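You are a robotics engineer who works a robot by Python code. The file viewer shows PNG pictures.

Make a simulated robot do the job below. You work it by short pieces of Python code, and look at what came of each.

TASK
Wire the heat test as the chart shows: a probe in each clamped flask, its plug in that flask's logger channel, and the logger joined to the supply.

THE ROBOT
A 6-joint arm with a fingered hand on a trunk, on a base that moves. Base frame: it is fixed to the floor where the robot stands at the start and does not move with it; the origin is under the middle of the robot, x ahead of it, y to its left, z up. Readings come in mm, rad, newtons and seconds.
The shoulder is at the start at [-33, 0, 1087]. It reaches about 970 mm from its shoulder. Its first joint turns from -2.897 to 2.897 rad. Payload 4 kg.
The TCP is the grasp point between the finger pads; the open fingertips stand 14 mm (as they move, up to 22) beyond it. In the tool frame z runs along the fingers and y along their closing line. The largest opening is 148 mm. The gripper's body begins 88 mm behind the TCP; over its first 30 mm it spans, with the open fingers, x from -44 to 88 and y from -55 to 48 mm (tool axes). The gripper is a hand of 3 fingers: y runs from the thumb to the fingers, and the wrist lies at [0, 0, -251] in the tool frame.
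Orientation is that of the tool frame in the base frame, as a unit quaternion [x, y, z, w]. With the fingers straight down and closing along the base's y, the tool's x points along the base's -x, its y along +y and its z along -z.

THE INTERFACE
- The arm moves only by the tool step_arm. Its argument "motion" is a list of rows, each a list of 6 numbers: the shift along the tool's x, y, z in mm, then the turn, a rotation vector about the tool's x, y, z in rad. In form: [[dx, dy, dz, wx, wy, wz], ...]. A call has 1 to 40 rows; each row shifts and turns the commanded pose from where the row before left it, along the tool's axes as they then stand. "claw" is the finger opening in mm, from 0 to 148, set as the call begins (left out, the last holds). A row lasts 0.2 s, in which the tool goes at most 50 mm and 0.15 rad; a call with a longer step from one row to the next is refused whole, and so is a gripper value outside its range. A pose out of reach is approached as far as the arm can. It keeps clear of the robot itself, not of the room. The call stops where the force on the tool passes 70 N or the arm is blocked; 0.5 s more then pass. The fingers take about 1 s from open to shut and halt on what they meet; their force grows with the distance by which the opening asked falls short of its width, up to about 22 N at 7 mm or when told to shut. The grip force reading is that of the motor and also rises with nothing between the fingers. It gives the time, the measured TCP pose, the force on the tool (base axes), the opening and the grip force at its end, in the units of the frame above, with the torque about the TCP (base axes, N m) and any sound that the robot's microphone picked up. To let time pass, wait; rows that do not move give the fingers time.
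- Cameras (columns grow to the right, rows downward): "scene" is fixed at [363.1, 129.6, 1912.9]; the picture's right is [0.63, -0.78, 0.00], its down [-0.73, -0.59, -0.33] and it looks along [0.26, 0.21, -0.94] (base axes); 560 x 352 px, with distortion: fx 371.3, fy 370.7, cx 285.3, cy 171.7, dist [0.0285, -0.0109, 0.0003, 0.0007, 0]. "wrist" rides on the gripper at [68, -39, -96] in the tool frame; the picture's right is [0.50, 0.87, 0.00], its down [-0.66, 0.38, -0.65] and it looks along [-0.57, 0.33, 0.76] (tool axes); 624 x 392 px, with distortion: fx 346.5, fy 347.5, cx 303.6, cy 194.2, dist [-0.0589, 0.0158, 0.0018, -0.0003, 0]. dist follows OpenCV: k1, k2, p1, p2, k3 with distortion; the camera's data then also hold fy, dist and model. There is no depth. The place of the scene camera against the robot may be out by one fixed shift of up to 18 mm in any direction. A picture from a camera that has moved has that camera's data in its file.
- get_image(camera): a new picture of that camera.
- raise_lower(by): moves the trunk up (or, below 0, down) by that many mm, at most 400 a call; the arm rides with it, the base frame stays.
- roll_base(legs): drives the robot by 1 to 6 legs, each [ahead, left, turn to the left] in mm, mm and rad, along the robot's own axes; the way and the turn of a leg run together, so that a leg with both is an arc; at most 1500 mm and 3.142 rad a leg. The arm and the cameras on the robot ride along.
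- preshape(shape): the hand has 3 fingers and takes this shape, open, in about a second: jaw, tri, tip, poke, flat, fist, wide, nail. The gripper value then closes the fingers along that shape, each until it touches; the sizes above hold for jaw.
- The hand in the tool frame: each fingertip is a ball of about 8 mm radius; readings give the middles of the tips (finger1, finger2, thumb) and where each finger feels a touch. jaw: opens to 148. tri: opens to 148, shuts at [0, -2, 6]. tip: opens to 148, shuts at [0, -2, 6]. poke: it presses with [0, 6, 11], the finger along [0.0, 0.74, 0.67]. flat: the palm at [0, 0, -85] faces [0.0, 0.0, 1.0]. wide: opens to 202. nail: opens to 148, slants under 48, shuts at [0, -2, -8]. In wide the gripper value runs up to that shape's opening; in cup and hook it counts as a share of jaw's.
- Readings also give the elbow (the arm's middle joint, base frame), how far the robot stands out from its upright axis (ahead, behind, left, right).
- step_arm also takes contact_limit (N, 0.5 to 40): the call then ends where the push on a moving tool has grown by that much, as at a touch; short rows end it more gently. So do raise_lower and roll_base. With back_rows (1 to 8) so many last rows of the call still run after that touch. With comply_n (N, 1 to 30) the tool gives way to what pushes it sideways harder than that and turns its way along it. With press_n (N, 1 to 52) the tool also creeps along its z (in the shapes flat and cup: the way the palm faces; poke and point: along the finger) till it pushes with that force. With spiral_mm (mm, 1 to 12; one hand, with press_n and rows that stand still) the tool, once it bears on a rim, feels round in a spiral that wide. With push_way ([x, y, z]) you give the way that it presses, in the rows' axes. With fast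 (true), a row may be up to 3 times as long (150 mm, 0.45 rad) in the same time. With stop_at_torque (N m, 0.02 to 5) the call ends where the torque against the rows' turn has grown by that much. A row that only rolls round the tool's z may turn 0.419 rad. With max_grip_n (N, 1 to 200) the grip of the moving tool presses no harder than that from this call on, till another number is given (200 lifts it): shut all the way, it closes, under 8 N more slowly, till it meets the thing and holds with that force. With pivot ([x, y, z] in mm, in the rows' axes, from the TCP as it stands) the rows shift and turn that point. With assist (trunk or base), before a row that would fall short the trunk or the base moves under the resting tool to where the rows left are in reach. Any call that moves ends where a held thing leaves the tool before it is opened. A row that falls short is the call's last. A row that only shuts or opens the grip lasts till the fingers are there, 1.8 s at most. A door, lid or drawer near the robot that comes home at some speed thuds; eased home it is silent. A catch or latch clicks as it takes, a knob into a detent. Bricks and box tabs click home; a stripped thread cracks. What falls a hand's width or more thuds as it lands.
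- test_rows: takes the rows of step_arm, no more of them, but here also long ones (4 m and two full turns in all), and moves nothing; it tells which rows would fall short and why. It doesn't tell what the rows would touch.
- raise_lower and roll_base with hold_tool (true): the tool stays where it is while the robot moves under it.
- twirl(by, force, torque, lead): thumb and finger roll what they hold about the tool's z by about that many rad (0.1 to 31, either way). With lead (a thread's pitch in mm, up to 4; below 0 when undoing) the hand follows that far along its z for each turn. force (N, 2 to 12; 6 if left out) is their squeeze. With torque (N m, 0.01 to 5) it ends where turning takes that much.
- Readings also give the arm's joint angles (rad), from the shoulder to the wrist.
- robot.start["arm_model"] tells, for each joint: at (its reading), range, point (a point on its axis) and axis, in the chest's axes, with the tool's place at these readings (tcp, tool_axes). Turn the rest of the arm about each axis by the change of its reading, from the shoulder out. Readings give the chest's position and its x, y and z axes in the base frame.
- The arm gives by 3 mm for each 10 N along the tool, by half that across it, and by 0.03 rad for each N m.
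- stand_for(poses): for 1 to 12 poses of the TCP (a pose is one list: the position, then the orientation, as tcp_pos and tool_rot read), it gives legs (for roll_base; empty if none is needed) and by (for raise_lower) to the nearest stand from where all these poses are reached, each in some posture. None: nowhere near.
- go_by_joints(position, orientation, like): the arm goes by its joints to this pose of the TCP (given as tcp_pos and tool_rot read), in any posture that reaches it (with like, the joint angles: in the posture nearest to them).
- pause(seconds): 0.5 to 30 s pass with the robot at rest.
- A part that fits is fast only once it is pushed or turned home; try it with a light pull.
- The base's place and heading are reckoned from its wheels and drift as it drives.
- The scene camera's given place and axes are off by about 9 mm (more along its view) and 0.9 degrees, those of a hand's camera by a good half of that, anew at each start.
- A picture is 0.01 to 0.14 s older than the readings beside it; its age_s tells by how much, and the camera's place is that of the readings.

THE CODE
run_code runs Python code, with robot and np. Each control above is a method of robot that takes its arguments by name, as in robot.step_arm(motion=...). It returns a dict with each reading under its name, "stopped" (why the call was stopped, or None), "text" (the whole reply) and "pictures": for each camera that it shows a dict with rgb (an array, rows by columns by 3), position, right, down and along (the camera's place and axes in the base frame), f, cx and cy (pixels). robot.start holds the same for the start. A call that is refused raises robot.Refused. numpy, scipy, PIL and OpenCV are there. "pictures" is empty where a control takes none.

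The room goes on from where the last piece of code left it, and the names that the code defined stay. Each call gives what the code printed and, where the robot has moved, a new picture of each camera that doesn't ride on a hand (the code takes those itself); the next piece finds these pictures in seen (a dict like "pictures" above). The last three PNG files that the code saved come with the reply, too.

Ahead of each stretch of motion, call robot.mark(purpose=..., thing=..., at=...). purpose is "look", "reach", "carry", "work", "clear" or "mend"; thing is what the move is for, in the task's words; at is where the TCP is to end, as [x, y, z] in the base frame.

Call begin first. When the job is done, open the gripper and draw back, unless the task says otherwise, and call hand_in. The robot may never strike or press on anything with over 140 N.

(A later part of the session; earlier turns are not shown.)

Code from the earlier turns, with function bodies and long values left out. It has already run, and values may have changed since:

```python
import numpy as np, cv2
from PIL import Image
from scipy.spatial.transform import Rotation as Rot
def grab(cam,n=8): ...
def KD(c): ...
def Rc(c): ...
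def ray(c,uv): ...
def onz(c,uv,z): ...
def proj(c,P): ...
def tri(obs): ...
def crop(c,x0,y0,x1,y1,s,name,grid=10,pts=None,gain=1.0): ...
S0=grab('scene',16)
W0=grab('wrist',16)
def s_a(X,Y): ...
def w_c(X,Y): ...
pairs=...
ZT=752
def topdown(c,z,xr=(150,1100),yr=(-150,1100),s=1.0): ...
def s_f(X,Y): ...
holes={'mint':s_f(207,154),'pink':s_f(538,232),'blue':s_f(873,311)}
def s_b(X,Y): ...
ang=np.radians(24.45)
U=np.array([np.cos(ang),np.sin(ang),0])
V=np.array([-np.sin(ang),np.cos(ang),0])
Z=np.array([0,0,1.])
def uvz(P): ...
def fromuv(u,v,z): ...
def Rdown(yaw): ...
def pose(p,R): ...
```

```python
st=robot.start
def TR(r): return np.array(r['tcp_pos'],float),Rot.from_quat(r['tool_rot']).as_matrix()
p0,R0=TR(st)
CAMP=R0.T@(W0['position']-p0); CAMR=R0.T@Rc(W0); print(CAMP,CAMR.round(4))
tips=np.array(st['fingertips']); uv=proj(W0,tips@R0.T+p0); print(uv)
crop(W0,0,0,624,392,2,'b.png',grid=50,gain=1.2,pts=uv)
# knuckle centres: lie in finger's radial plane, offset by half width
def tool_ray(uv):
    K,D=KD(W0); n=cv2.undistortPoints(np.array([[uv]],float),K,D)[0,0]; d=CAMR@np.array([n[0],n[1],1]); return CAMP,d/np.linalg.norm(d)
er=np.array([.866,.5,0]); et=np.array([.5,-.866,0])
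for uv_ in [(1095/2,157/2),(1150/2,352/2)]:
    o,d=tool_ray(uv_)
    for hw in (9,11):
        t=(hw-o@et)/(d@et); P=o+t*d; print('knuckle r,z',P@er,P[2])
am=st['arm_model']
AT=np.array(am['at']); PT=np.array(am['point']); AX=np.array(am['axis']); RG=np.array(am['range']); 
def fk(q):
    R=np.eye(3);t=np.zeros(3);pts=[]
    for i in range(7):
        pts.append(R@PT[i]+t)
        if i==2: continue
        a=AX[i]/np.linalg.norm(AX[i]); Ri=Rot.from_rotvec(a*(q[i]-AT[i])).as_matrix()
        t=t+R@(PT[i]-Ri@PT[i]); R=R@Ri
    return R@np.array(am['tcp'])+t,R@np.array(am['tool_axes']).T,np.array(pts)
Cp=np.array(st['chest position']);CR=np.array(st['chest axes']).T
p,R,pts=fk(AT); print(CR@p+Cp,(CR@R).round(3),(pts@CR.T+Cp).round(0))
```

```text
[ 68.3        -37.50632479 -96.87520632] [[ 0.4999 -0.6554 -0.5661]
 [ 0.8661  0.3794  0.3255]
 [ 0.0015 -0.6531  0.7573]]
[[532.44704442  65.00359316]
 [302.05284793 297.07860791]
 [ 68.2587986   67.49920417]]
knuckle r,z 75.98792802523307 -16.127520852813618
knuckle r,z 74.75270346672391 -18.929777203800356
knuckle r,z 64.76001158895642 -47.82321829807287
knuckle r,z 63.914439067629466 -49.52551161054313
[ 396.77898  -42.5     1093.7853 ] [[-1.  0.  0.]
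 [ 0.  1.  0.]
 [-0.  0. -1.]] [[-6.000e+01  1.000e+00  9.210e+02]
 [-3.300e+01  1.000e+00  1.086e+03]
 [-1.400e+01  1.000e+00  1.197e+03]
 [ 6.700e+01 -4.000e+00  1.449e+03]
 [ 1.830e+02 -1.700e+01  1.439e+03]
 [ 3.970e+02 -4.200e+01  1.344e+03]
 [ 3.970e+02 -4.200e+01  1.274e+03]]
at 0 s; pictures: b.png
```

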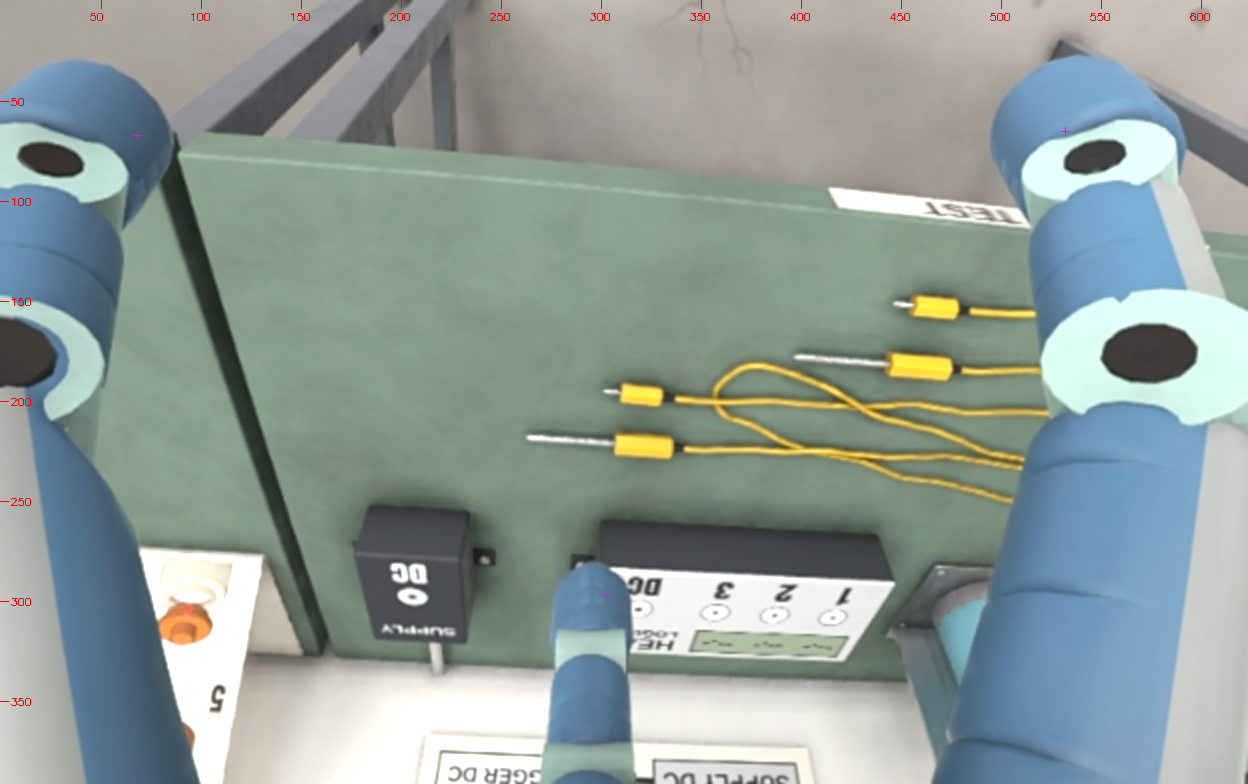

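```python
JI=[0,1,3,4,5,6]
AXN=np.array([a/np.linalg.norm(a) if np.linalg.norm(a)>0 else a for a in AX])
def rod(a,t):
    K=np.array([[0,-a[2],a[1]],[a[2],0,-a[0]],[-a[1],a[0],0]]); return np.eye(3)+np.sin(t)*K+(1-np.cos(t))*K@K
TAX=np.array(am['tool_axes']).T; TCP0=np.array(am['tcp'])
def fkJ(q):
    R=np.eye(3);t=np.zeros(3);pts=[];axs=[]
    for i in JI:
        pts.append(R@PT[i]+t); axs.append(R@AXN[i]); Ri=rod(AXN[i],q[i]-AT[i]); t=t+R@(PT[i]-Ri@PT[i]); R=R@Ri
    p=R@TCP0+t; pts=np.array(pts);axs=np.array(axs)
    return p,R@TAX,np.vstack([np.cross(axs,p-pts).T,axs.T]),pts
def ik(P,Rw,chest,q0,it=60):
    Cp,CR=chest; P=CR.T@(np.array(P)-Cp); Rw=CR.T@Rw; q=np.array(q0,float)
    for _ in range(it):
        p,R,J,pts=fkJ(q); e=np.r_[(P-p)/300,Rot.from_matrix(Rw@R.T).as_rotvec()]; J[:3]/=300
        if np.linalg.norm(e)<2e-4: break
        dq=J.T@np.linalg.solve(J@J.T+1e-3*np.eye(6),e); m=np.abs(dq).max()
        if m>.3: dq*=.3/m
        q[JI]+=dq; q=np.clip(q,RG[:,0],RG[:,1])
    return q,np.linalg.norm(e)*300,np.minimum(q-RG[:,0],RG[:,1]-q)[JI].min()
def chest_at(u,v,hd,dz=0):
    Rz=rod(Z,hd); return fromuv(u,v,0)+Rz@(Cp*[1,0,1])+dz*Z,Rz@CR
EUP={'thumb':np.array([0,-1.,0]),'f1':np.array([np.sqrt(.75),.5,0])}
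def Rpick(d,th,up):
    d=np.array(d,float);d[2]=0;d/=np.linalg.norm(d); z=-np.cos(th)*Z+np.sin(th)*d; e=np.sin(th)*Z+np.cos(th)*d; et=EUP[up]
    return np.array([e,np.cross(z,e),z]).T@np.array([et,np.cross(Z,et),Z])
def Rins(lean,th,up):
    l=np.cos(lean)*U+np.sin(lean)*V; z=-np.sin(th)*Z-np.cos(th)*l; e=np.sin(th)*l-np.cos(th)*Z; et=EUP[up]
    return np.array([e,np.cross(z,e),z]).T@np.array([et,np.cross(Z,et),Z])
def bestik(P,R,ch):
    out=[]
    for s in ([0,.4,0,1.5,0,1.1,0],[0,.4,0,1.5,0,1.1,-2.5],[0,.4,0,1.5,0,1.1,2.5]):
        q,e,m=ik(P,R,ch,s)
        if e<1: out.append((round(m,2),q.round(2)))
    out.sort(key=lambda t:-t[0]); return out[0] if out else None
th=np.radians(60)
picks={'Bprobe':((505,585,767),(-21,91,0)),'Bplug':((553,610,767),(-5,30,0)),'Cprobe':((677,168,767),(40,-87,0)),'Cplug':((632,140,767),(11,-26,0)),'Aprobe':((501,307,767),(40,-87,0)),'Aplug':((457,278,767),(13,-27,0)),'K1':((421,797,767),(0,1,0))}
for (u,v) in [(300,220),(330,150)]:
    ch=chest_at(u,v,ang); print('stand',u,v)
    for k,(P,d) in picks.items():
        print(k,[ (up,bestik(P,Rpick(d,th,up),ch)) for up in EUP])
    for k,P in {'mint':(898,517,1115),'pink':(898,392,1115),'blue':(898,267,1115),'L2':(852,16,850),'S':(845,-324,850)}.items():
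        print(k,[(l,(lambda b:None if b is None else b[0])(bestik(fromuv(*P),Rins(np.radians(l),th,'thumb'),ch))) for l in (90,135,180,225,270)],'vert',bestik(fromuv(*P),Rdown(ang),ch))
```

```text
stand 300 220
Bprobe [('thumb', (np.float64(0.55), array([0.26, 0.91, 0.  , 2.01, 1.49, 1.09, 0.07]))), ('f1', (np.float64(0.55), array([ 0.26,  0.91,  0.  ,  2.01,  1.49,  1.09, -2.02])))]
Bplug [('thumb', (np.float64(0.68), array([0.22, 0.93, 0.  , 1.89, 1.52, 1.08, 0.19]))), ('f1', (np.float64(0.68), array([ 0.22,  0.93,  0.  ,  1.89,  1.52,  1.08, -1.9 ])))]
Cprobe [('thumb', (np.float64(0.66), array([ 0.29,  0.93,  0.  ,  1.91, -1.77,  0.97, -0.16]))), ('f1', (np.float64(0.66), array([ 0.29,  0.93,  0.  ,  1.91, -1.77,  0.97, -2.25])))]
Cplug [('thumb', (np.float64(0.52), array([ 0.33,  0.91,  0.  ,  2.04, -1.86,  0.99, -0.02]))), ('f1', (np.float64(0.52), array([ 0.33,  0.91,  0.  ,  2.04, -1.86,  0.99, -2.12])))]
Aprobe [('thumb', (np.float64(0.3), array([-0.2 ,  0.89,  0.  ,  2.26, -1.48,  1.05,  0.2 ]))), ('f1', (np.float64(0.3), array([-0.2 ,  0.89,  0.  ,  2.26, -1.48,  1.05, -1.89])))]
Aplug [('thumb', (np.float64(0.15), array([-0.21,  0.92,  0.  ,  2.41, -1.58,  1.05,  0.4 ]))), ('f1', (np.float64(0.15), array([-0.21,  0.92,  0.  ,  2.41, -1.58,  1.05, -1.69])))]
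K1 [('thumb', (np.float64(0.47), array([-0.34,  0.9 ,  0.  ,  2.09,  2.36,  1.01, -0.05]))), ('f1', (np.float64(0.47), array([-0.34,  0.9 ,  0.  ,  2.09,  2.36,  1.01, -2.14])))]
mint [(90, None), (135, np.float64(0.47)), (180, np.float64(1.08)), (225, np.float64(1.16)), (270, np.float64(0.6))] vert None
pink [(90, None), (135, np.float64(0.75)), (180, np.float64(1.11)), (225, np.float64(1.15)), (270, np.float64(0.57))] vert (np.float64(0.34), array([-0.29,  0.73,  0.  ,  0.59, -0.05,  1.67, -1.29]))
blue [(90, np.float64(0.32)), (135, np.float64(0.94)), (180, np.float64(1.0)), (225, np.float64(1.05)), (270, np.float64(0.46))] vert (np.float64(0.44), array([-0.08,  0.6 ,  0.  ,  0.82, -0.01,  1.56, -1.49]))
L2 [(90, np.float64(1.07)), (135, np.float64(0.77)), (180, np.float64(0.75)), (225, np.float64(1.05)), (270, np.float64(0.65))] vert (np.float64(1.05), array([ 0.34,  0.77,  0.  ,  1.3 ,  0.07,  0.92, -1.95]))
S [(90, np.float64(0.51)), (135, np.float64(0.97)), (180, np.float64(0.6)), (225, None), (270, None)] vert None
stand 330 150
Bprobe [('thumb', (np.float64(0.42), array([ 0.1 ,  0.89,  0.  ,  2.14,  1.7 ,  1.07, -0.06]))), ('f1', (np.float64(0.42), array([ 0.1 ,  0.89,  0.  ,  2.14,  1.7 ,  1.07, -2.15])))]
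Bplug [('thumb', (np.float64(0.55), array([0.08, 0.9 , 0.  , 2.02, 1.72, 1.05, 0.07]))), ('f1', (np.float64(0.55), array([ 0.08,  0.9 ,  0.  ,  2.02,  1.72,  1.05, -2.03])))]
Cprobe [('thumb', (np.float64(0.51), array([ 0.14,  0.9 ,  0.  ,  2.06, -1.7 ,  1.02, -0.03]))), ('f1', (np.float64(0.51), array([ 0.14,  0.9 ,  0.  ,  2.06, -1.7 ,  1.02, -2.12])))]
Cplug [('thumb', (np.float64(0.38), array([ 0.18,  0.89,  0.  ,  2.19, -1.78,  1.04,  0.12]))), ('f1', (np.float64(0.38), array([ 0.18,  0.89,  0.  ,  2.19, -1.78,  1.04, -1.98])))]
Aprobe [('thumb', (np.float64(0.29), array([-0.42,  0.91,  0.  ,  2.28, -1.27,  1.04,  0.23]))), ('f1', (np.float64(0.29), array([-0.42,  0.91,  0.  ,  2.28, -1.27,  1.04, -1.86])))]
Aplug [('thumb', (np.float64(0.15), array([-0.47,  0.94,  0.  ,  2.42, -1.34,  1.  ,  0.42]))), ('f1', (np.float64(0.15), array([-0.47,  0.94,  0.  ,  2.42, -1.34,  1.  , -1.67])))]
K1 [('thumb', (np.float64(0.31), array([-0.52,  0.92,  0.  ,  2.08,  2.55,  1.  , -0.08]))), ('f1', (np.float64(0.48), array([-0.52,  0.92,  0.  ,  2.08, -0.59, -1.  ,  0.97])))]
mint [(90, None), (135, None), (180, np.float64(1.0)), (225, np.float64(1.18)), (270, np.float64(0.69))] vert None
pink [(90, None), (135, np.float64(0.67)), (180, np.float64(1.1)), (225, np.float64(1.11)), (270, np.float64(0.69))] vert (np.float64(0.38), array([-0.42,  0.69,  0.  ,  0.67, -0.07,  1.63, -1.16]))
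blue [(90, np.float64(0.28)), (135, np.float64(0.87)), (180, np.float64(0.93)), (225, np.float64(1.02)), (270, np.float64(0.6))] vert (np.float64(0.51), array([-0.21,  0.52,  0.  ,  0.97, -0.03,  1.49, -1.36]))
L2 [(90, np.float64(0.9)), (135, np.float64(0.62)), (180, np.float64(0.55)), (225, np.float64(0.8)), (270, np.float64(0.66))] vert (np.float64(1.03), array([ 0.24,  0.65,  0.  ,  1.54,  0.05,  0.79, -1.85]))
S [(90, np.float64(1.09)), (135, np.float64(1.16)), (180, np.float64(1.15)), (225, None), (270, None)] vert (np.float64(0.18), array([ 0.72,  1.33,  0.  ,  0.21,  0.11,  1.48, -2.3 ]))
at 0 s; pictures: none, as the robot has not moved
```

```python
tgt=fromuv(290,195,0); dth=ang+0.004
leg=rod(Z,-dth/2+0.004)@(tgt-np.array([-.3,1,0]))/(np.sin(dth/2)/(dth/2)); print(tgt,leg)
robot.mark(purpose='reach',thing='first probe',at=list(map(float,tgt+rod(Z,ang)@p0)))
r=robot.roll_base(legs=[[float(leg[0]),float(leg[1]),float(dth)]]); print(r['text'])
W1=grab('wrist',8); S1=grab('scene',8); r1=r
crop(W1,0,0,624,392,2,'a.png',grid=50); crop(S1,0,0,560,352,3,'b.png',grid=50)
```

```text
[183.28331182 297.54365664   0.        ] [243.59011915 253.38327124   0.        ]
time_s: 3.0
tcp_pos: [565.2, 426.2, 1094.2]
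tool_rot: [-0.211, 0.978, 0.0, 0.0]
force: [-0.2, 0.0, -0.7]
torque: [0.01, 0.02, -0.01]
finger_gap: 147.7
gripper_force: 0.2
shape: jaw
fingertips: [[71.1, 40.9, 5.9], [-71.2, 41.9, 6.1], [-0.6, -81.3, 6.4]]
joint angles: [0.112, 0.007, 0.0, 1.819, 0.019, 1.155, -1.689]
elbow: [251.9, 324.7, 1450.7]
trunk travel left (down, up): [-239.0, 78.0]
robot x, y, heading: [189.2, 302.9, 0.427]
stands out: [479.0, 298.0, 384.0, 260.0]
chest position: [128.9, 274.3, 1092.5]
chest axes: [[0.8989, 0.4076, -0.1608], [-0.413, 0.9107, 0.0001], [0.1465, 0.0663, 0.987]]
at 3 s; pictures: scene, a.png, b.png
```

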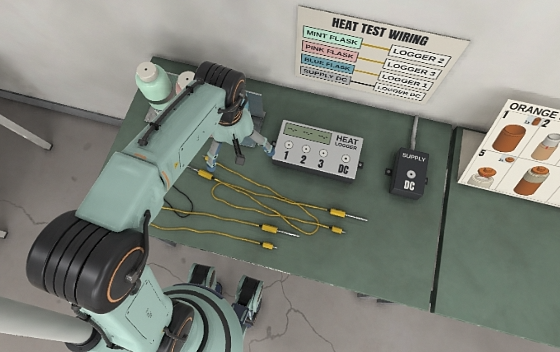

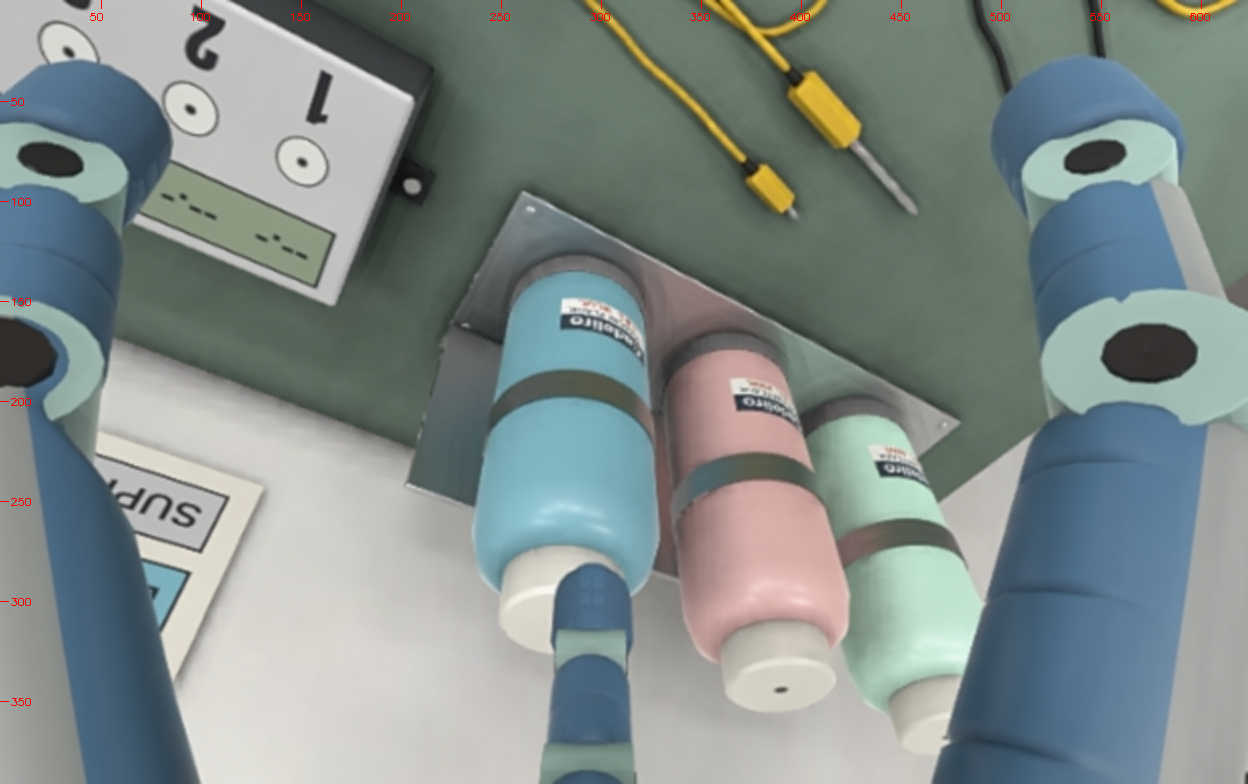

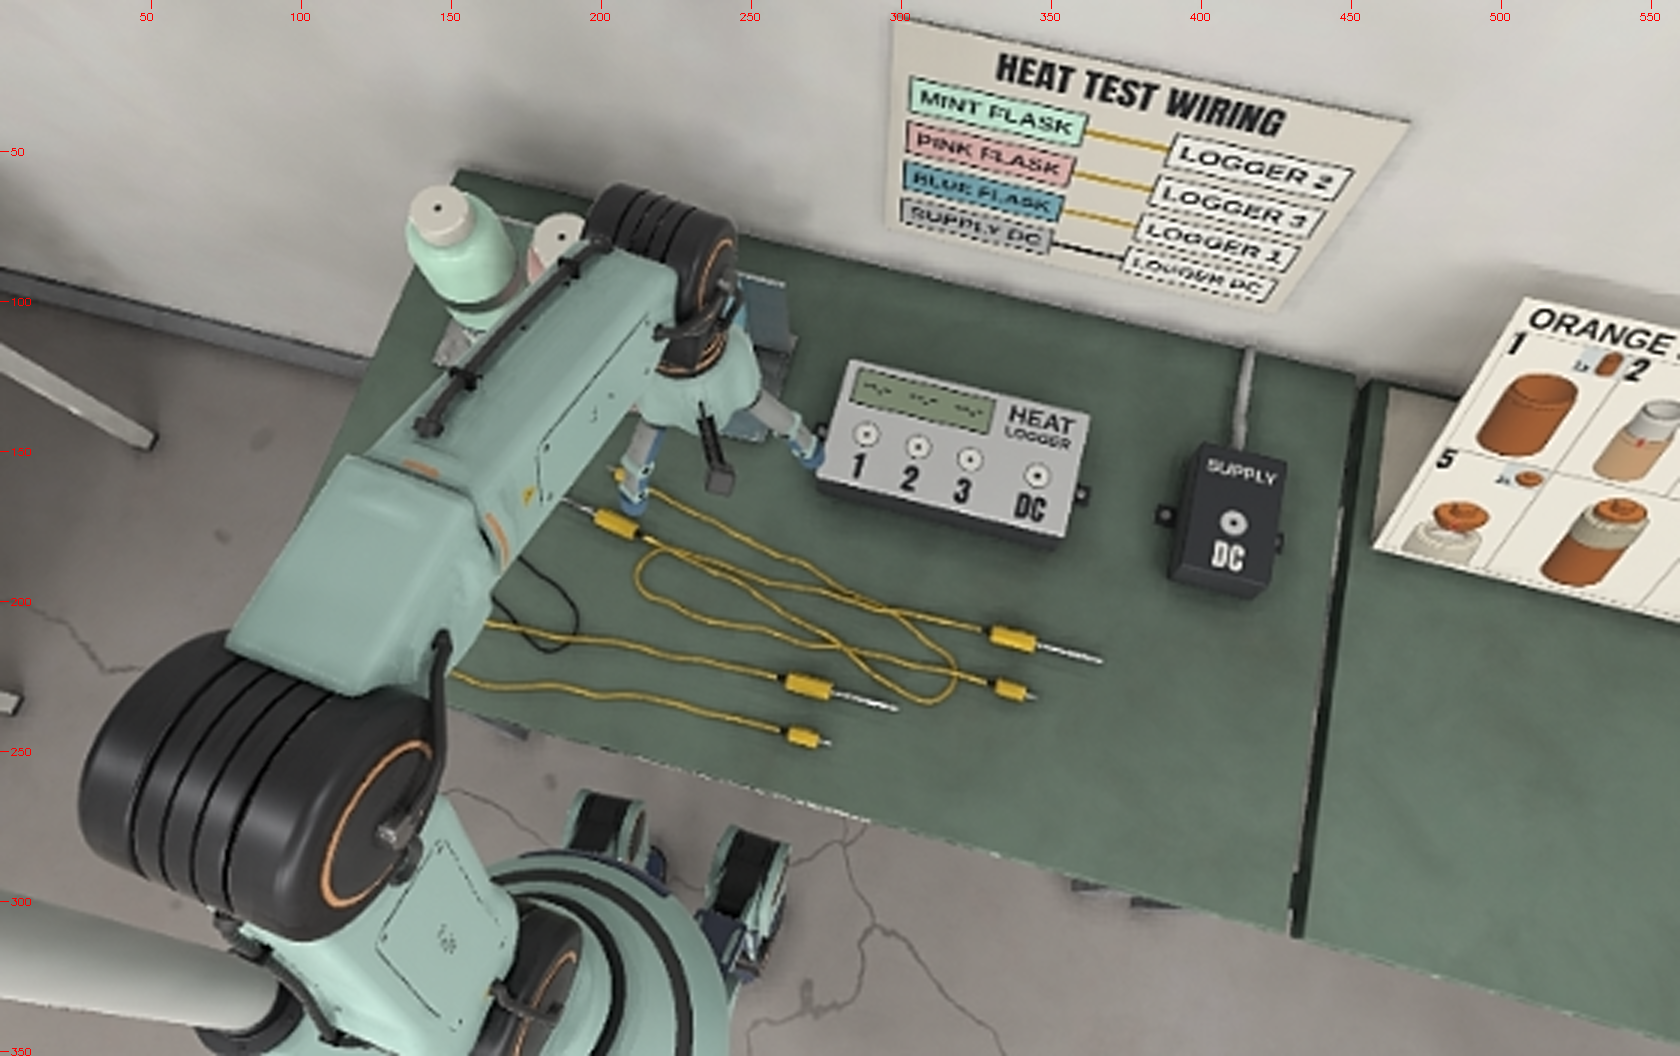

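```python
crop(W1,330,10,480,130,9,'a.png')
crop(W1,10,0,290,180,5,'b.png',grid=20)
def blob(c,uv,rad=3,dark=True):
    g=c['f64'].mean(2); u,v=uv
    for _ in range(5):
        x0,y0=int(round(u)),int(round(v)); R_=int(rad+2)
        ys,xs=np.mgrid[y0-R_:y0+R_+1,x0-R_:x0+R_+1]; a=g[ys,xs]; m=(xs-u)**2+(ys-v)**2<=rad**2
        a=a if dark else -a
        hi=np.percentile(a[m],70); lo=a[m].min(); w=np.clip(hi-0.15*(hi-lo)-a,0,None)*m
        u,v=(w*xs).sum()/w.sum(),(w*ys).sum()/w.sum()
    return (float(u),float(v))
print([blob(W1,p,4) for p in [(150.5,80.5),(95,54.5),(34,25.5),(390,344.5)]])
print([blob(S0,pairs[k][0],2.5) for k in ('L1','L2','L3','LDC','SDC')],[blob(S0,v,2.5) for v in holes.values()])
print([blob(W0,pairs[k][1],3) for k in ('L1','L2','L3','LDC','SDC')])
p1,R1=TR(r1); print(R1.T@(W1['position']-p1),(R1.T@Rc(W1)).round(4))
print({k:v for k,v in S1.items() if k not in('rgb','f64')})
```

```text
[(150.66910801789822, 80.75007574448694), (94.79148764327742, 54.33276045848772), (33.97514088553743, 25.746150220779484), (390.0857025100882, 344.5073812372289)]
[(288.44856237113254, 144.3689452333249), (305.6124876764692, 148.5134581781598), (322.9599902305463, 152.69850148148626), (345.36255500649384, 158.16962113860217), (410.73945907101324, 173.76083491213174)] [(145.43498889880195, 68.86696183302388), (186.7766400729113, 78.51788691842702), (228.74329186844366, 88.4363015754918)]
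[(415.9966801702983, 308.5022879907404), (386.929367802859, 307.4515844459918), (357.20957126445376, 305.9462296151781), (318.7270599107661, 304.3211410358277), (205.71168939437163, 297.9726601875273)]
[ 68.54951853 -40.87264989 -95.1       ] [[ 4.996e-01 -6.559e-01 -5.659e-01]
 [ 8.662e-01  3.781e-01  3.266e-01]
 [-3.000e-04 -6.534e-01  7.570e-01]]
{'position': array([ 363.1,  129.6, 1912.9]), 'right': array([ 0.6309, -0.7758,  0.    ]), 'down': array([-0.7317, -0.595 , -0.3326]), 'along': array([ 0.258 ,  0.2098, -0.9431]), 'f': 371.3, 'cx': 285.3, 'cy': 171.7, 'fy': 370.7, 'dist': array([ 0.0285, -0.0109,  0.0003,  0.0007,  0.    ]), 'model': 'radial', 'age_s': 0.047}
at 3 s; pictures: a.png, b.png
```

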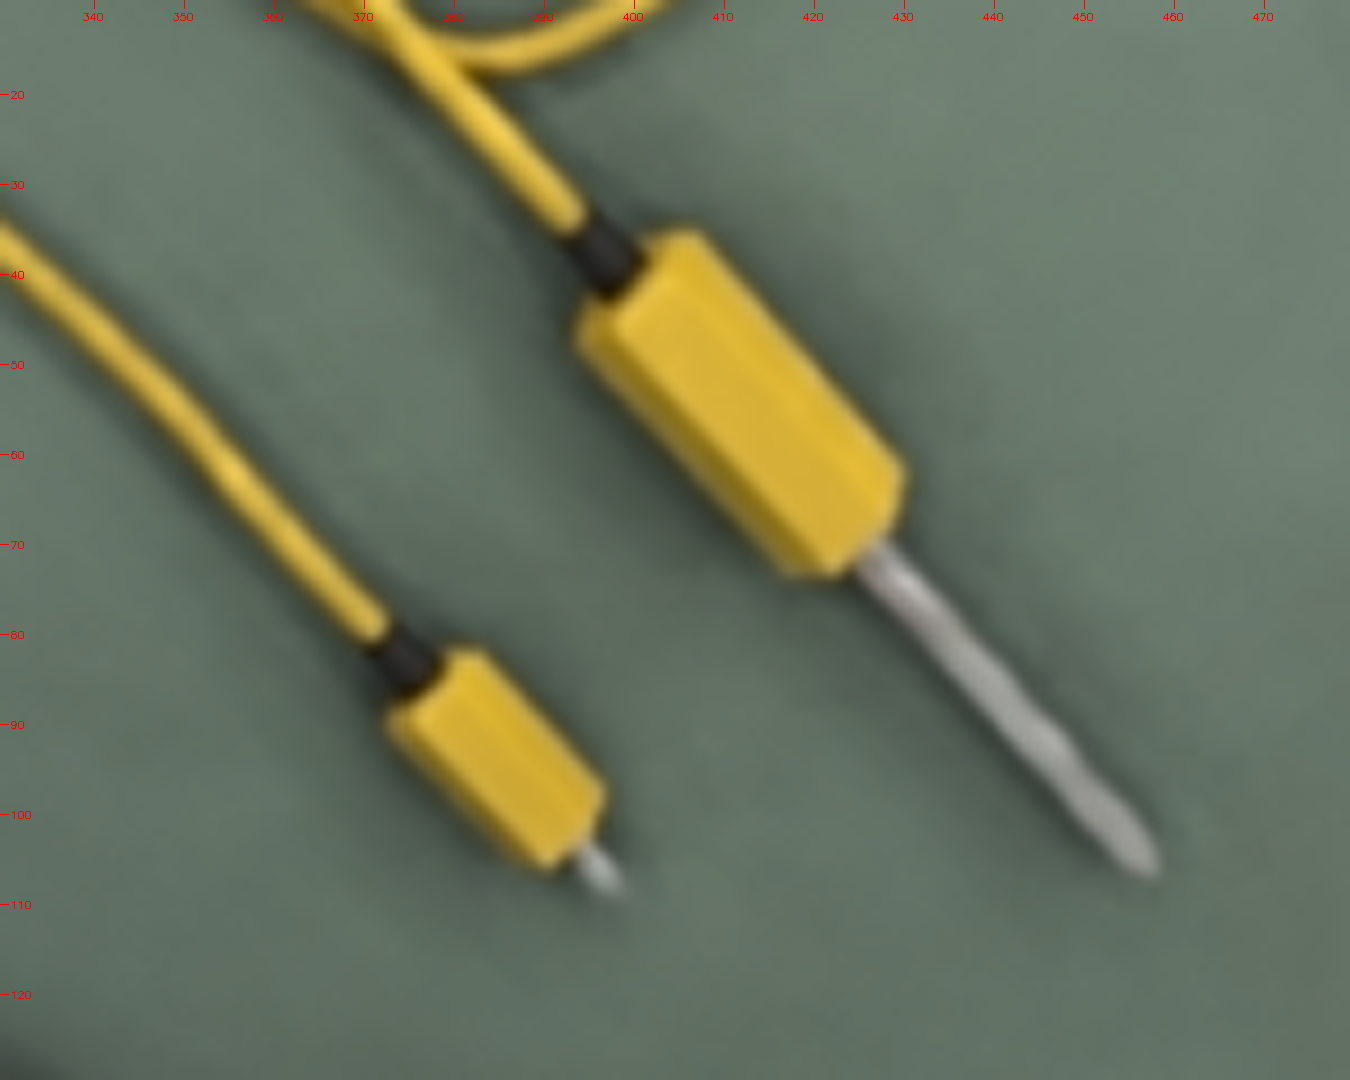

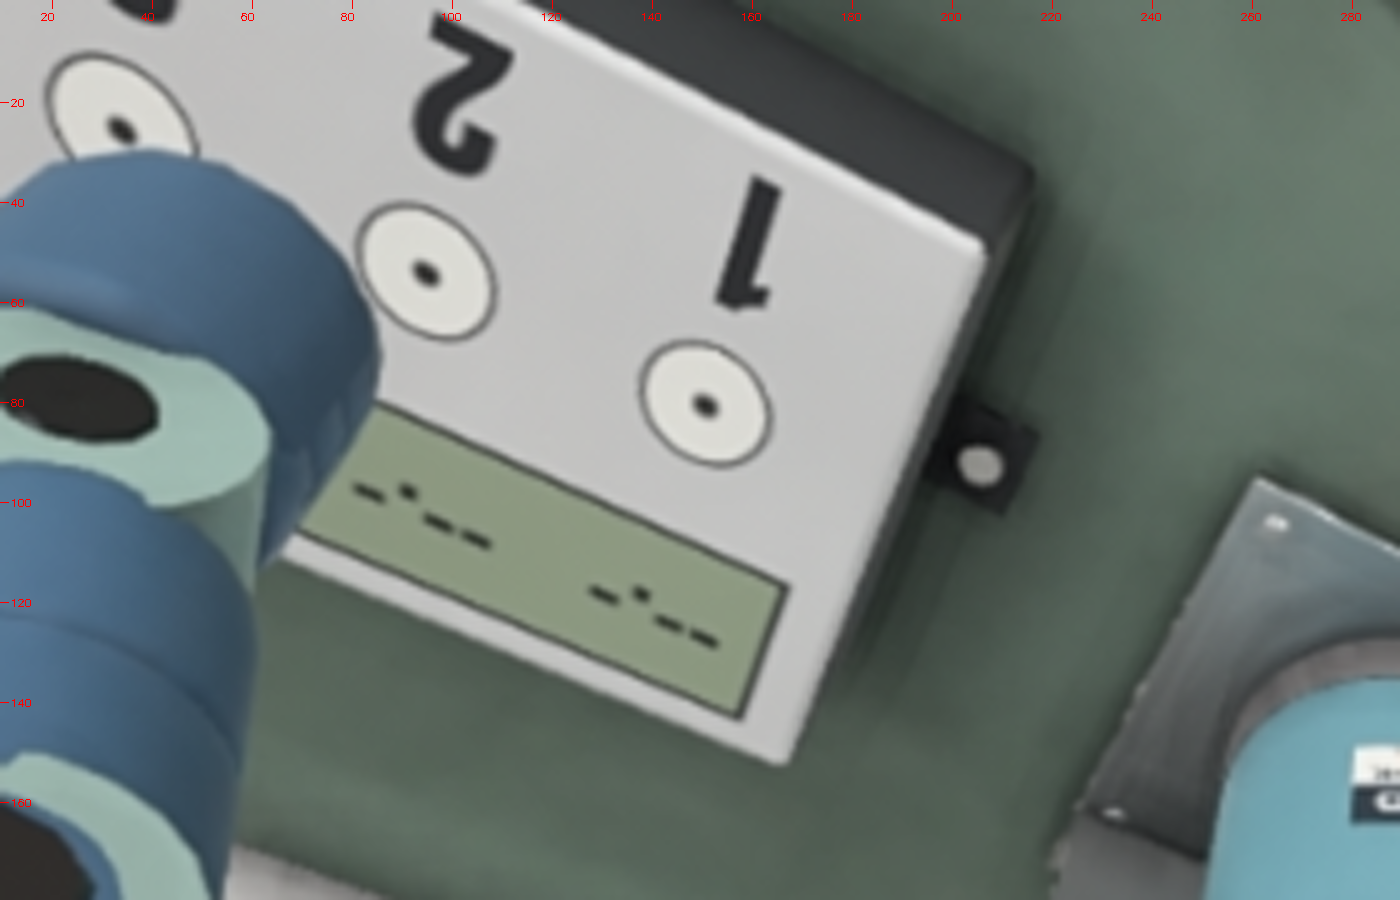

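```python
from scipy.optimize import least_squares
CAMP=np.array([68.3,-39.2,-96.0]); CAMR=(Rot.from_matrix([R0.T@Rc(W0),R1.T@Rc(W1)]).mean()).as_matrix()
def toolpose(c,r):
    p,R=TR(r); R2=Rc(c)@CAMR.T; Rm=Rot.from_matrix([R,R2]).mean().as_matrix(); return (p+c['position']-Rm@CAMP)/2,Rm
VIEWS={'S':dict(c=S0,kind='scene'),'W0':dict(c=W0,kind='wrist',pose=toolpose(W0,st),odo=True),'W1':dict(c=W1,kind='wrist',pose=toolpose(W1,r1))}
OBS=[]
def ob(v,n,uv,s=0.3): OBS.append((v,n,np.array(uv,float),s))
for k in ('L1','L2','L3','LDC','SDC'): ob('S',k,blob(S0,pairs[k][0],2.5),.2); ob('W0',k,blob(W0,pairs[k][1],3),.2)
for k,v in holes.items(): ob('S',k,blob(S0,v,2.5),.2)
for k,p in zip(('L1','L2','L3','pink'),[(150.5,80.5),(95,54.5),(34,25.5),(390,344.5)]): ob('W1',k,blob(W1,p,4),.2)
for k in ('Ctip','Cprobe','Cplug','Cplugtip','Atip','Aprobe','Aplug','Aplugtip'): ob('S',k,pairs[k][0],.6); ob('W0',k,pairs[k][1],.8)
w1a=lambda X,Y:(330+X/9-.5,10+Y/9-.5); w1b=lambda X,Y:(10+X/5-.5,Y/5-.5); s_c=lambda X,Y:(260+X/8-.5,105+Y/8-.5)
ob('S','Btip',s_b(636,205),.7); ob('W1','Btip',w1a(1155,872),.7)
ob('S','Bprobe',s_b(858,313),.4); ob('W1','Bprobe',w1a(741,404),.5)
ob('S','Bplug',s_b(897,178),.4); ob('W1','Bplug',w1a(497,758),.5)
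ob('S','screwL',s_c(112,310),.5); ob('W1','screwL',w1b(980,465),.4)
ob('S','screwS',s_c(1028,532),.4); ob('W0','screwS',w_c(330,599),.4)
ob('S','plFR',s_f(1055,765),.6); ob('W1','plFR',w1b(1275,522),.4); ob('W0','plFR',w_c(1241,624),.4)
ob('S','plFL',s_f(226,555),.6); ob('W1','plFL',(944/2-.5,425/2-.5),.6)
ob('S','lcd1',s_c(186,228),.6); ob('W1','lcd1',w1b(789,585),.4); ob('W0','lcd1',w_c(1056,754),.5)
ob('S','lcd2',s_c(213,140),.6); ob('W1','lcd2',w1b(741,719),.4); ob('W0','lcd2',w_c(1021,793),.5)
PTS={}; GROUPS=[(['L1','L2','L3','LDC','lcd1','lcd2'],.4),(['mint','pink','blue'],.3),(['Cprobe','Aprobe','Bprobe'],.7),(['Cplug','Aplug','Bplug'],.7),(['plFR','plFL'],.3)]
ZPRI={}
def mkcam(c,p,R): d=dict(c); d['position']=p; d['right'],d['down'],d['along']=R[:,0],R[:,1],R[:,2]; return d
def fproj(c,p,R,P):
    q=(P-p)@R; x=q[...,0]/q[...,2]; y=q[...,1]/q[...,2]; k=c['dist']; r2=x*x+y*y; f=1+k[0]*r2+k[1]*r2*r2
    return np.stack([c['f']*(x*f+2*k[2]*x*y+k[3]*(r2+2*x*x))+c['cx'],c['fy']*(y*f+k[2]*(r2+2*y*y)+2*k[3]*x*y)+c['cy']],-1)
rv=lambda w:Rot.from_rotvec(w).as_matrix()
TOOLOBS=[]
def BA(verbose=True):
    global HEP,HER,CAM,PTS,TP
    names=sorted({o[1] for o in OBS}); vs=list(VIEWS)
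    for n in names:
        if n not in PTS:
            o=[(VIEWS[v]['c'],uv) for v,m,uv,s in OBS if m==n]
            PTS[n]=tri(o)[0] if len(o)>1 else onz(o[0][0],o[0][1],1000 if n in holes else 760)
    x0=np.r_[np.zeros(6+6*len(vs)),np.concatenate([PTS[n] for n in names])]
    byv={v:[o for o in OBS if o[0]==v] for v in vs}
    def unpack(x):
        hp=CAMP+x[:3]; hR=CAMR@rv(x[3:6]/1000); cams={};tp={}
        for i,v in enumerate(vs):
            d=x[6+6*i:12+6*i]; V_=VIEWS[v]
            if V_['kind']=='scene': cams[v]=(V_['c']['position']+d[:3],rv(d[3:]/1000)@Rc(V_['c']))
            else:
                p,R=V_['pose']; p=p+d[:3]; R=rv(d[3:]/1000)@R; cams[v]=(p+R@hp,R@hR); tp[v]=(p,R)
        return hp,hR,cams,dict(zip(names,x[6+6*len(vs):].reshape(-1,3))),tp
    def res(x):
        hp,hR,cams,P,tp=unpack(x); out=[x[:3]/3.5,x[3:6]/6]
        for i,v in enumerate(vs):
            d=x[6+6*i:12+6*i]; V_=VIEWS[v]
            s=[15,15,15,12,12,15] if V_['kind']=='scene' else ([10,10,1.5,2,2,12] if V_.get('odo') else [.8,.8,.8,1.5,1.5,1.5])
            out.append(d/np.array(s))
            if byv[v]:
                uv=fproj(V_['c'],*cams[v],np.array([P[o[1]] for o in byv[v]])); out.append(((uv-np.array([o[2] for o in byv[v]]))/np.array([o[3] for o in byv[v]])[:,None]).ravel())
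        for g,s in GROUPS:
            z=np.array([P[n][2] for n in g if n in P]); out.append((z-z.mean())/s)
        for n,(z,s) in ZPRI.items(): out.append([(P[n][2]-z)/s])
        for Pt,uv,s in TOOLOBS: out.append((fproj(W0,hp,hR,np.array(Pt))-uv)/s)
        return np.concatenate(out)
    sol=least_squares(res,x0,loss='soft_l1',f_scale=2); HEP,HER,cams,P,TP=unpack(sol.x); PTS.update(P)
    CAM={v:mkcam(VIEWS[v]['c'],*cams[v]) for v in vs}
    if verbose:
        cov=np.linalg.inv(sol.jac.T@sol.jac); sd=np.sqrt(np.diag(cov))
        print('cost',round(sol.cost,1),'HE',sol.x[:6].round(1),'sd',sd[:6].round(1))
        for i,v in enumerate(vs): print(v,sol.x[6+6*i:12+6*i].round(1))
        for j,n in enumerate(names): print(n,P[n].round(1),uvz(P[n]).round(1),'sd',sd[6+6*len(vs)+3*j:][:3].round(1),'err',max(np.linalg.norm(proj(CAM[v],P[n])-uv) for v,m,uv,s in OBS if m==n).round(1))
BA()
```

```text
cost 11.6 HE [-0.4  0.8  0.  -3.5  3.4  2.6] sd [3.4 3.5 3.5 4.2 4.6 4.9]
S [ -2.5 -15.2   0.1  -9.4   1.8  -6.4]
W0 [ 4.1  2.3 -0.2  0.7  0.  -1.6]
W1 [-0.   0.   0.1 -0.  -0.1  0. ]
Aplug [449.4 245.5 806.8] [510.7  37.5 806.8] sd [4.1 4.5 7.5] err 0.1
Aplugtip [462.4 220.2 804.1] [512.1   9.  804.1] sd [4.2 4.7 7.9] err 0.0
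Aprobe [490.9 272.9 808.9] [559.8  45.3 808.9] sd [4.1 4.3 7.4] err 0.2
Atip [529.9 188.9 807.3] [560.5 -47.4 807.3] sd [4.4 4.8 7.9] err 0.2
Bplug [543.  562.5 806.8] [727.1 287.3 806.8] sd [4.3 5.1 7.5] err 0.1
Bprobe [497.1 537.5 808.9] [675.  283.5 808.9] sd [4.1 4.8 7.4] err 0.2
Btip [477.7 624.6 812.7] [693.4 370.9 812.7] sd [ 4.3  7.6 10.5] err 0.3
Cplug [614.9 114.  806.9] [ 606.9 -150.7  806.9] sd [5.  5.3 7.5] err 0.1
Cplugtip [626.3  88.7 805.3] [ 606.8 -178.5  805.3] sd [5.2 5.6 8. ] err 0.4
Cprobe [657.8 142.7 808.9] [ 657.8 -142.4  808.9] sd [5.3 5.1 7.4] err 0.1
Ctip [696.2  58.8 807.7] [ 658.1 -234.6  807.7] sd [5.9 6.  8. ] err 0.0
L1 [724.6 386.2 854.8] [819.5  51.7 854.8] sd [5.3 3.9 6.7] err 0.1
L2 [747.1 336.1 854.9] [819.2  -3.2 854.9] sd [5.5 4.  6.7] err 0.1
L3 [769.7 286.  854.7] [819.  -58.3 854.7] sd [5.8 4.2 6.7] err 0.1
LDC [798.3 222.1 854.8] [ 818.7 -128.3  854.8] sd [6.2 4.5 6.7] err 0.1
SDC [880.8  39.9 853.8] [ 818.4 -328.2  853.8] sd [7.4 6.3 6.9] err 0.0
blue [ 689.6  567.5 1035.5] [ 862.7  231.2 1035.5] sd [4.9 5.1 4.7] err 0.0
lcd1 [742.8 423.2 854.7] [851.4  77.7 854.7] sd [5.5 4.1 6.7] err 0.4
lcd2 [779.  439.  854.5] [890.9  77.2 854.5] sd [5.9 4.3 6.7] err 2.3
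mint [ 591.9  784.9 1035.5] [ 863.7  469.5 1035.5] sd [4.7 7.5 4.7] err 0.0
pink [ 640.9  676.4 1035.5] [ 863.4  350.5 1035.5] sd [4.7 6.2 4.7] err 0.0
plFL [521.2 816.5 806.6] [812.4 527.6 806.6] sd [4.8 8.3 7.4] err 0.2
plFR [666.5 490.1 806.6] [809.6 170.3 806.6] sd [5.  4.4 7.4] err 0.7
screwL [714.3 438.2 805. ] [831.6 103.3 805. ] sd [ 6.7  4.5 11.2] err 0.2
screwS [869.4  97.  801.5] [ 831.6 -271.5  801.5] sd [7.5 5.8 7.7] err 0.0
at 3 s; pictures: none, as the robot has not moved
```

```python
ZT=800
for n,v in [('FL',(243/3,652/3)),('BL',(458/3,170/3)),('BR',(1358/3,376/3)),('FR',(1290/3,935/3))]: print(n,uvz(onz(CAM['S'],v,ZT)).round(0))
print('logger corner',uvz(onz(CAM['W1'],w1b(988,245),855)).round(0),uvz(onz(CAM['W1'],w1b(783,767),855)).round(0))
Image.fromarray(topdown(CAM['W1'],ZT+8,xr=(450,600),yr=(470,660),s=7)).save('a.png')
Image.fromarray(topdown(CAM['S'],ZT+5)).save('b.png')
r=robot.test_rows(motion=[[0,0,10,0,0,0]]); print(r['text'])
```

```text
FL [455. 603. 800.]
BL [1048.  601.  800.]
BR [1044. -452.  800.]
FR [ 448. -450.  800.]
logger corner [761.  91. 855.] [899.  90. 855.]
every row is in reach
fingertips at the last pose, as now bent (base frame): [[484.0, 434.0, 1078.0], [613.0, 492.0, 1078.0], [599.0, 351.0, 1078.0]]
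at 3 s; pictures: scene, a.png, b.png
```

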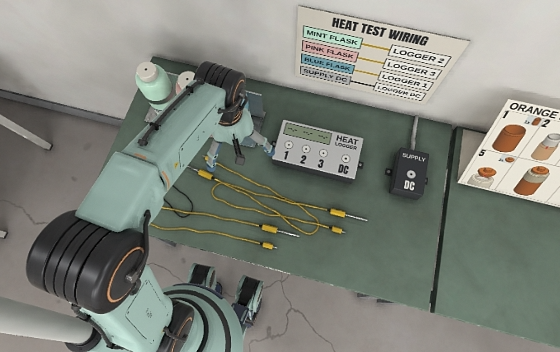

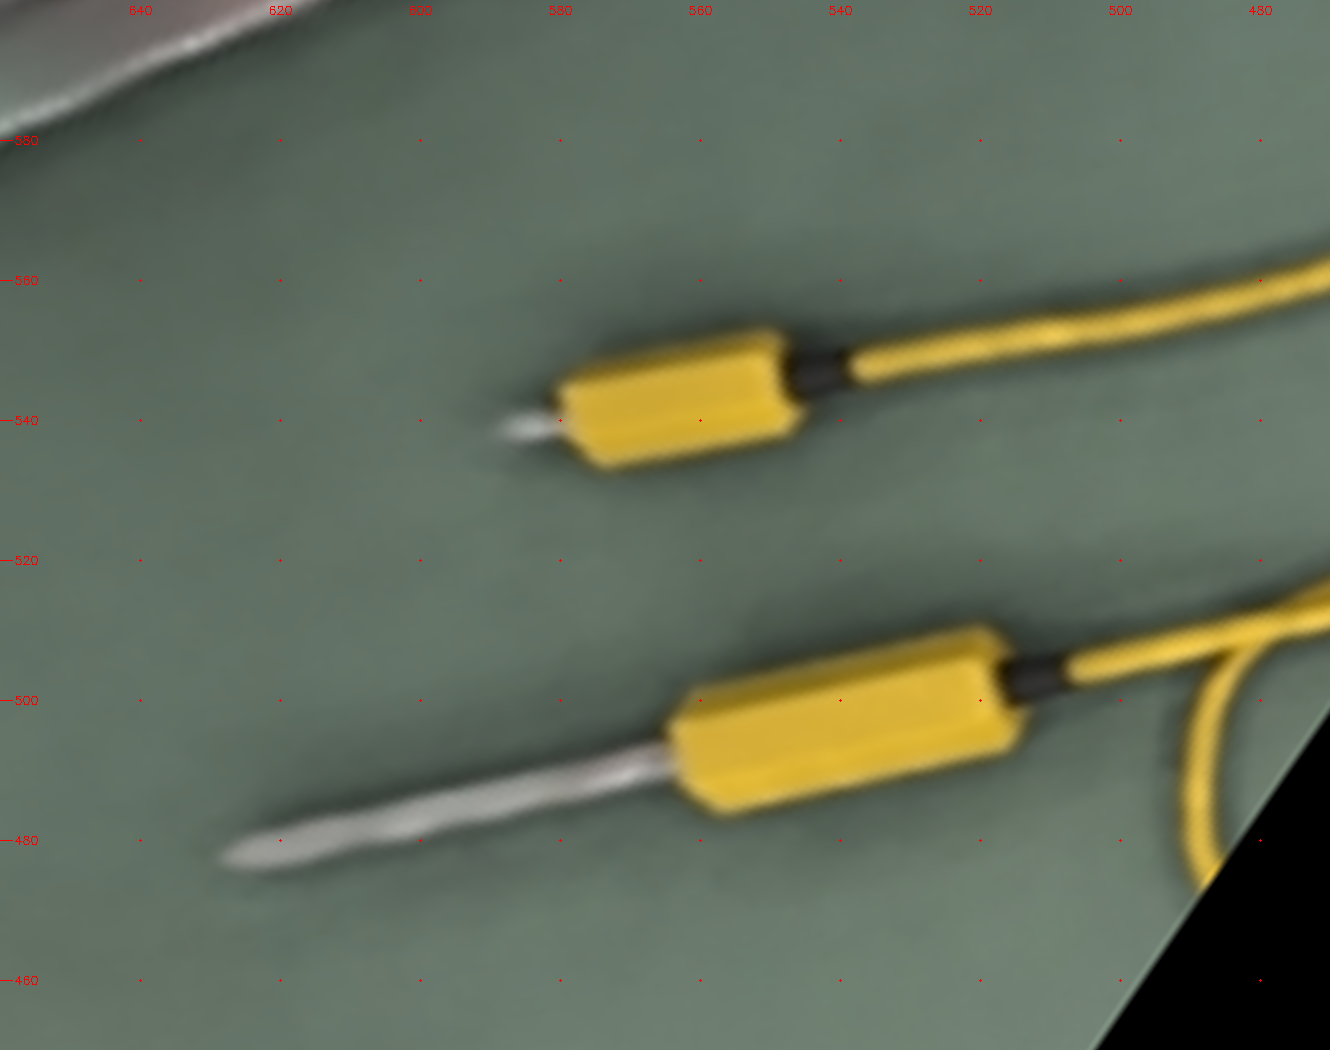

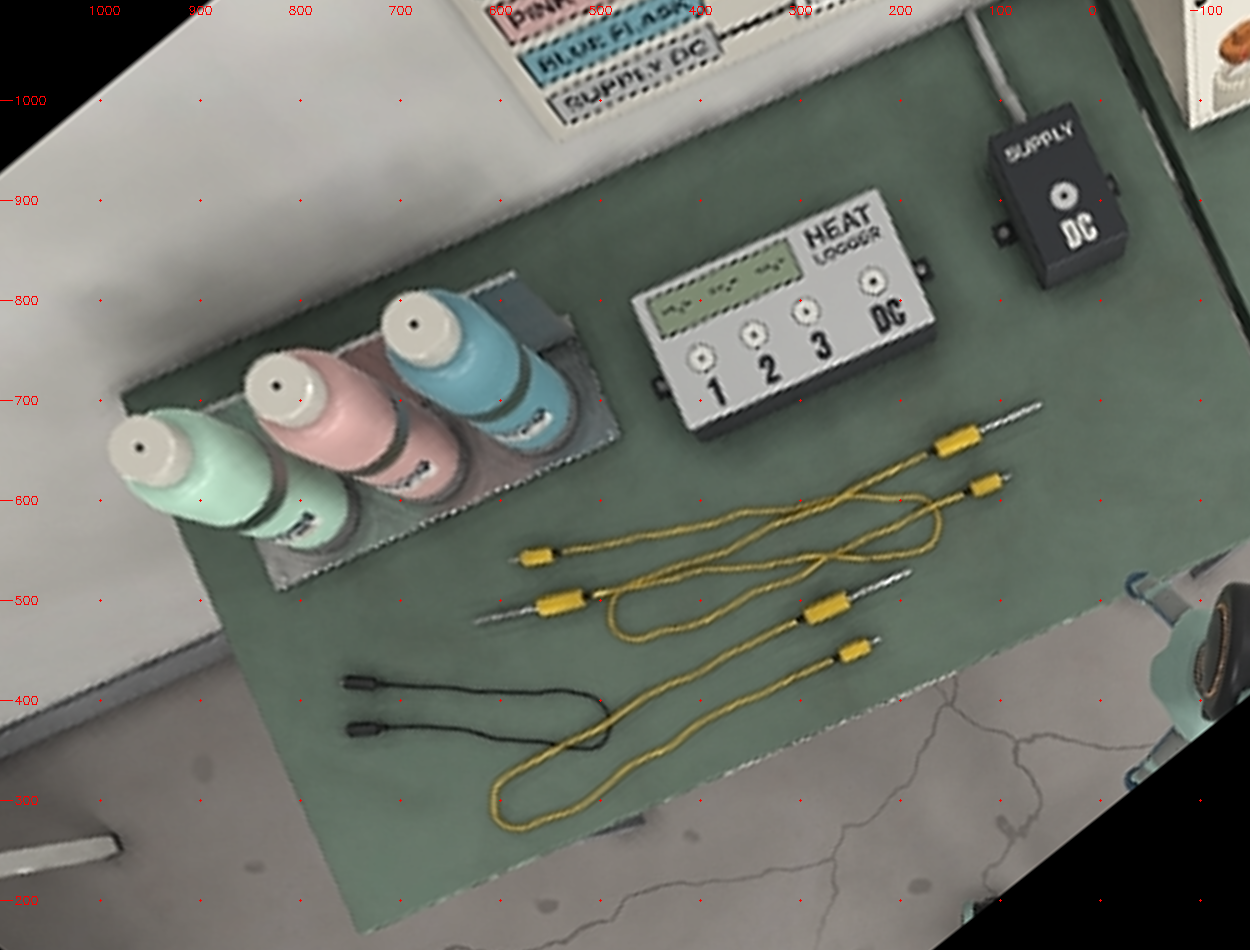

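```python
from scipy.spatial.transform import Slerp
from scipy.interpolate import PchipInterpolator
CMD=[VIEWS['W1']['pose'][0].copy(),VIEWS['W1']['pose'][1].copy()]; LAST=r1
def rang(Ra,Rb): return np.linalg.norm(Rot.from_matrix(Ra.T@Rb).as_rotvec())
def path(wps,vmax=36,wmax=.12,nmin=2,smooth=True):
    P=[CMD[0]]+[np.array(w[0],float) for w in wps]; Rs=[CMD[1]]
    for w in wps: Rs.append(Rs[-1] if w[1] is None else w[1])
    L=[max(np.linalg.norm(P[i+1]-P[i])/vmax,rang(Rs[i],Rs[i+1])/wmax,1e-3) for i in range(len(wps))]; T=np.r_[0,np.cumsum(L)]
    fp=PchipInterpolator(T,np.array(P)) if len(wps)>1 and smooth else (lambda t:np.array([np.interp(t,T,np.array(P)[:,k]) for k in range(3)]))
    sl=Slerp(T,Rot.from_matrix(Rs))
    n=max(nmin,int(np.ceil(T[-1]))+(2 if T[-1]>3 else 0))
    while True:
        w=np.ones(n)
        if n>=5: w[0]=w[-1]=.4; w[1]=w[-2]=.8
        ts=np.minimum(np.cumsum(w)/w.sum()*T[-1],T[-1]); ps=[(fp(t),sl(t).as_matrix()) for t in ts]
        rows=torows(ps)
        if max(np.linalg.norm(r[:3]) for r in rows)<49 and max(np.linalg.norm(r[3:]) for r in rows)<.148: return ps
        n+=1
def torows(ps):
    p,R=CMD; rows=[]
    for q,Q in ps:
        rows.append([float(a) for a in np.r_[R.T@(q-p),Rot.from_matrix(R.T@Q).as_rotvec()]]); p,R=q,Q
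    return rows
def check(ps,show=True):
    ch=(np.array(LAST['chest position']),np.array(LAST['chest axes']).T); q=np.array(LAST['joint angles']); worst=9; jump=0; err=0; q5=9
    for p,R in ps:
        q2,e,m=ik(p,R,ch,q); worst=min(worst,m); jump=max(jump,np.abs(q2-q).max()); err=max(err,e); q=q2; q5=min(q5,abs(q[5]))
    if show: print('rows',len(ps),'margin %.2f jump %.2f err %.1f min|j5| %.2f'%(worst,jump,err,q5),q.round(2))
    return worst,jump,err
def brief(r):
    print('stop:',r['stopped'],'| t',r['time_s'],'| tcp',r['tcp_pos'],'d',(np.array(r['tcp_pos'])-CMD[0]).round(1),'| F',r['force'],'T',r['torque'],'| gap',r['finger_gap'],'gf',r['gripper_force'],'tips',r['fingertips'],'| q',r['joint angles'])
    known={'time_s','tcp_pos','tool_rot','force','torque','finger_gap','gripper_force','shape','fingertips','joint angles','elbow','trunk travel left (down, up)','robot x, y, heading','stands out','chest position','chest axes'}
    for l in r['text'].split('\n'):
        if l.split(':')[0] not in known: print('   ',l)
def run(ps,**kw):
    global LAST
    rows=torows(ps); r=robot.step_arm(motion=rows,**kw); LAST=r
    if r['stopped'] is None: CMD[0],CMD[1]=ps[-1][0].copy(),ps[-1][1].copy()
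    else: CMD[0],CMD[1]=TR(r)
    brief(r); return r
def go(wps,vmax=36,wmax=.12,nmin=2,hold=0,**kw):
    ps=path(wps,vmax,wmax,nmin); w,j,e=check(ps); assert e<2 and j<.6,'ik'
    return run(ps+[ps[-1]]*hold,**kw)
def mark(purpose,thing,at): robot.mark(purpose=purpose,thing=thing,at=[float(a) for a in at])
UP='f1'; EU=EUP[UP]; TH=np.radians(60)
def grasp_pose(pinch,d,rc,th=TH):
    R=Rpick(d,th,UP); return np.array(pinch)-R@(6*Z-rc/2*EU),R
def view(name,n=6):
    c=grab('wrist',n); VIEWS[name]=dict(c=c,kind='wrist',pose=toolpose(c,LAST)); p,R=VIEWS[name]['pose']; CAM[name]=mkcam(c,p+R@HEP,R@HER); return c
dB=np.array([478-503.5,628-507,0.]); dB/=np.linalg.norm(dB)
pg,Rg=grasp_pose(np.r_[PTS['Bprobe'][:2],808.5]-1.5*dB,dB,19.6)
pre=pg+45*Z-15*dB
ps=path([(pre,Rg)]); check(ps); print(robot.test_rows(motion=torows(ps))['text'])
print([ (uvz(p).round(0),uvz(p-251*R[:,2]).round(0)) for p,R in ps[::3]])
```

```text
rows 16 margin 0.39 jump 0.11 err 0.0 min|j5| 1.07 [ 0.36  0.64  0.    2.18  1.35  1.13 -1.91]
every row is in reach
fingertips at the last pose, as now bent (base frame): [[491.0, 567.0, 934.0], [573.0, 521.0, 827.0], [434.0, 492.0, 827.0]]
[(array([ 690.,  156., 1087.]), array([ 693.,  149., 1338.])), (array([ 686.,  179., 1043.]), array([ 704.,  120., 1286.])), (array([682., 202., 995.]), array([ 701.,   89., 1218.])), (array([678., 226., 948.]), array([ 684.,   65., 1140.])), (array([674., 250., 900.]), array([ 653.,   54., 1055.])), (array([671., 267., 865.]), array([624.,  55., 990.]))]
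at 3 s; pictures: scene
```

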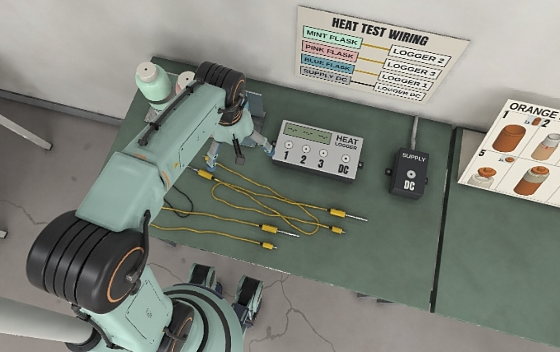

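```python
mark('reach','probe for the mint flask',pg)
r=run(ps,claw=36)
W2=view('W2')
crop(W2,0,0,624,392,2,'a.png',grid=50,pts=np.vstack([proj(CAM['W2'],[PTS[k] for k in ('Bprobe','Btip','Bplug','plFR')]),fproj(W0,HEP,HER,np.array(r['fingertips']))]))
crop(W2,200,60,440,300,5,'b.png',grid=20)
```

```text
stop: None | t 6.5 | tcp [501.1, 522.7, 864.5] d [ 0.5  1.7 -0.5] | F [0.6, 0.9, -0.3] T [0.01, -0.02, -0.03] | gap 36.6 gf 0.0 tips [[22.9, 12.9, 5.6], [-22.7, 13.0, 6.4], [0.1, -25.4, 6.0]] | q [0.36, 0.635, 0.0, 2.18, 1.356, 1.133, -1.915]
    joints allow a turn about the tool's z of: [4.887, -1.047]
at 6 s; pictures: scene, a.png, b.png
```

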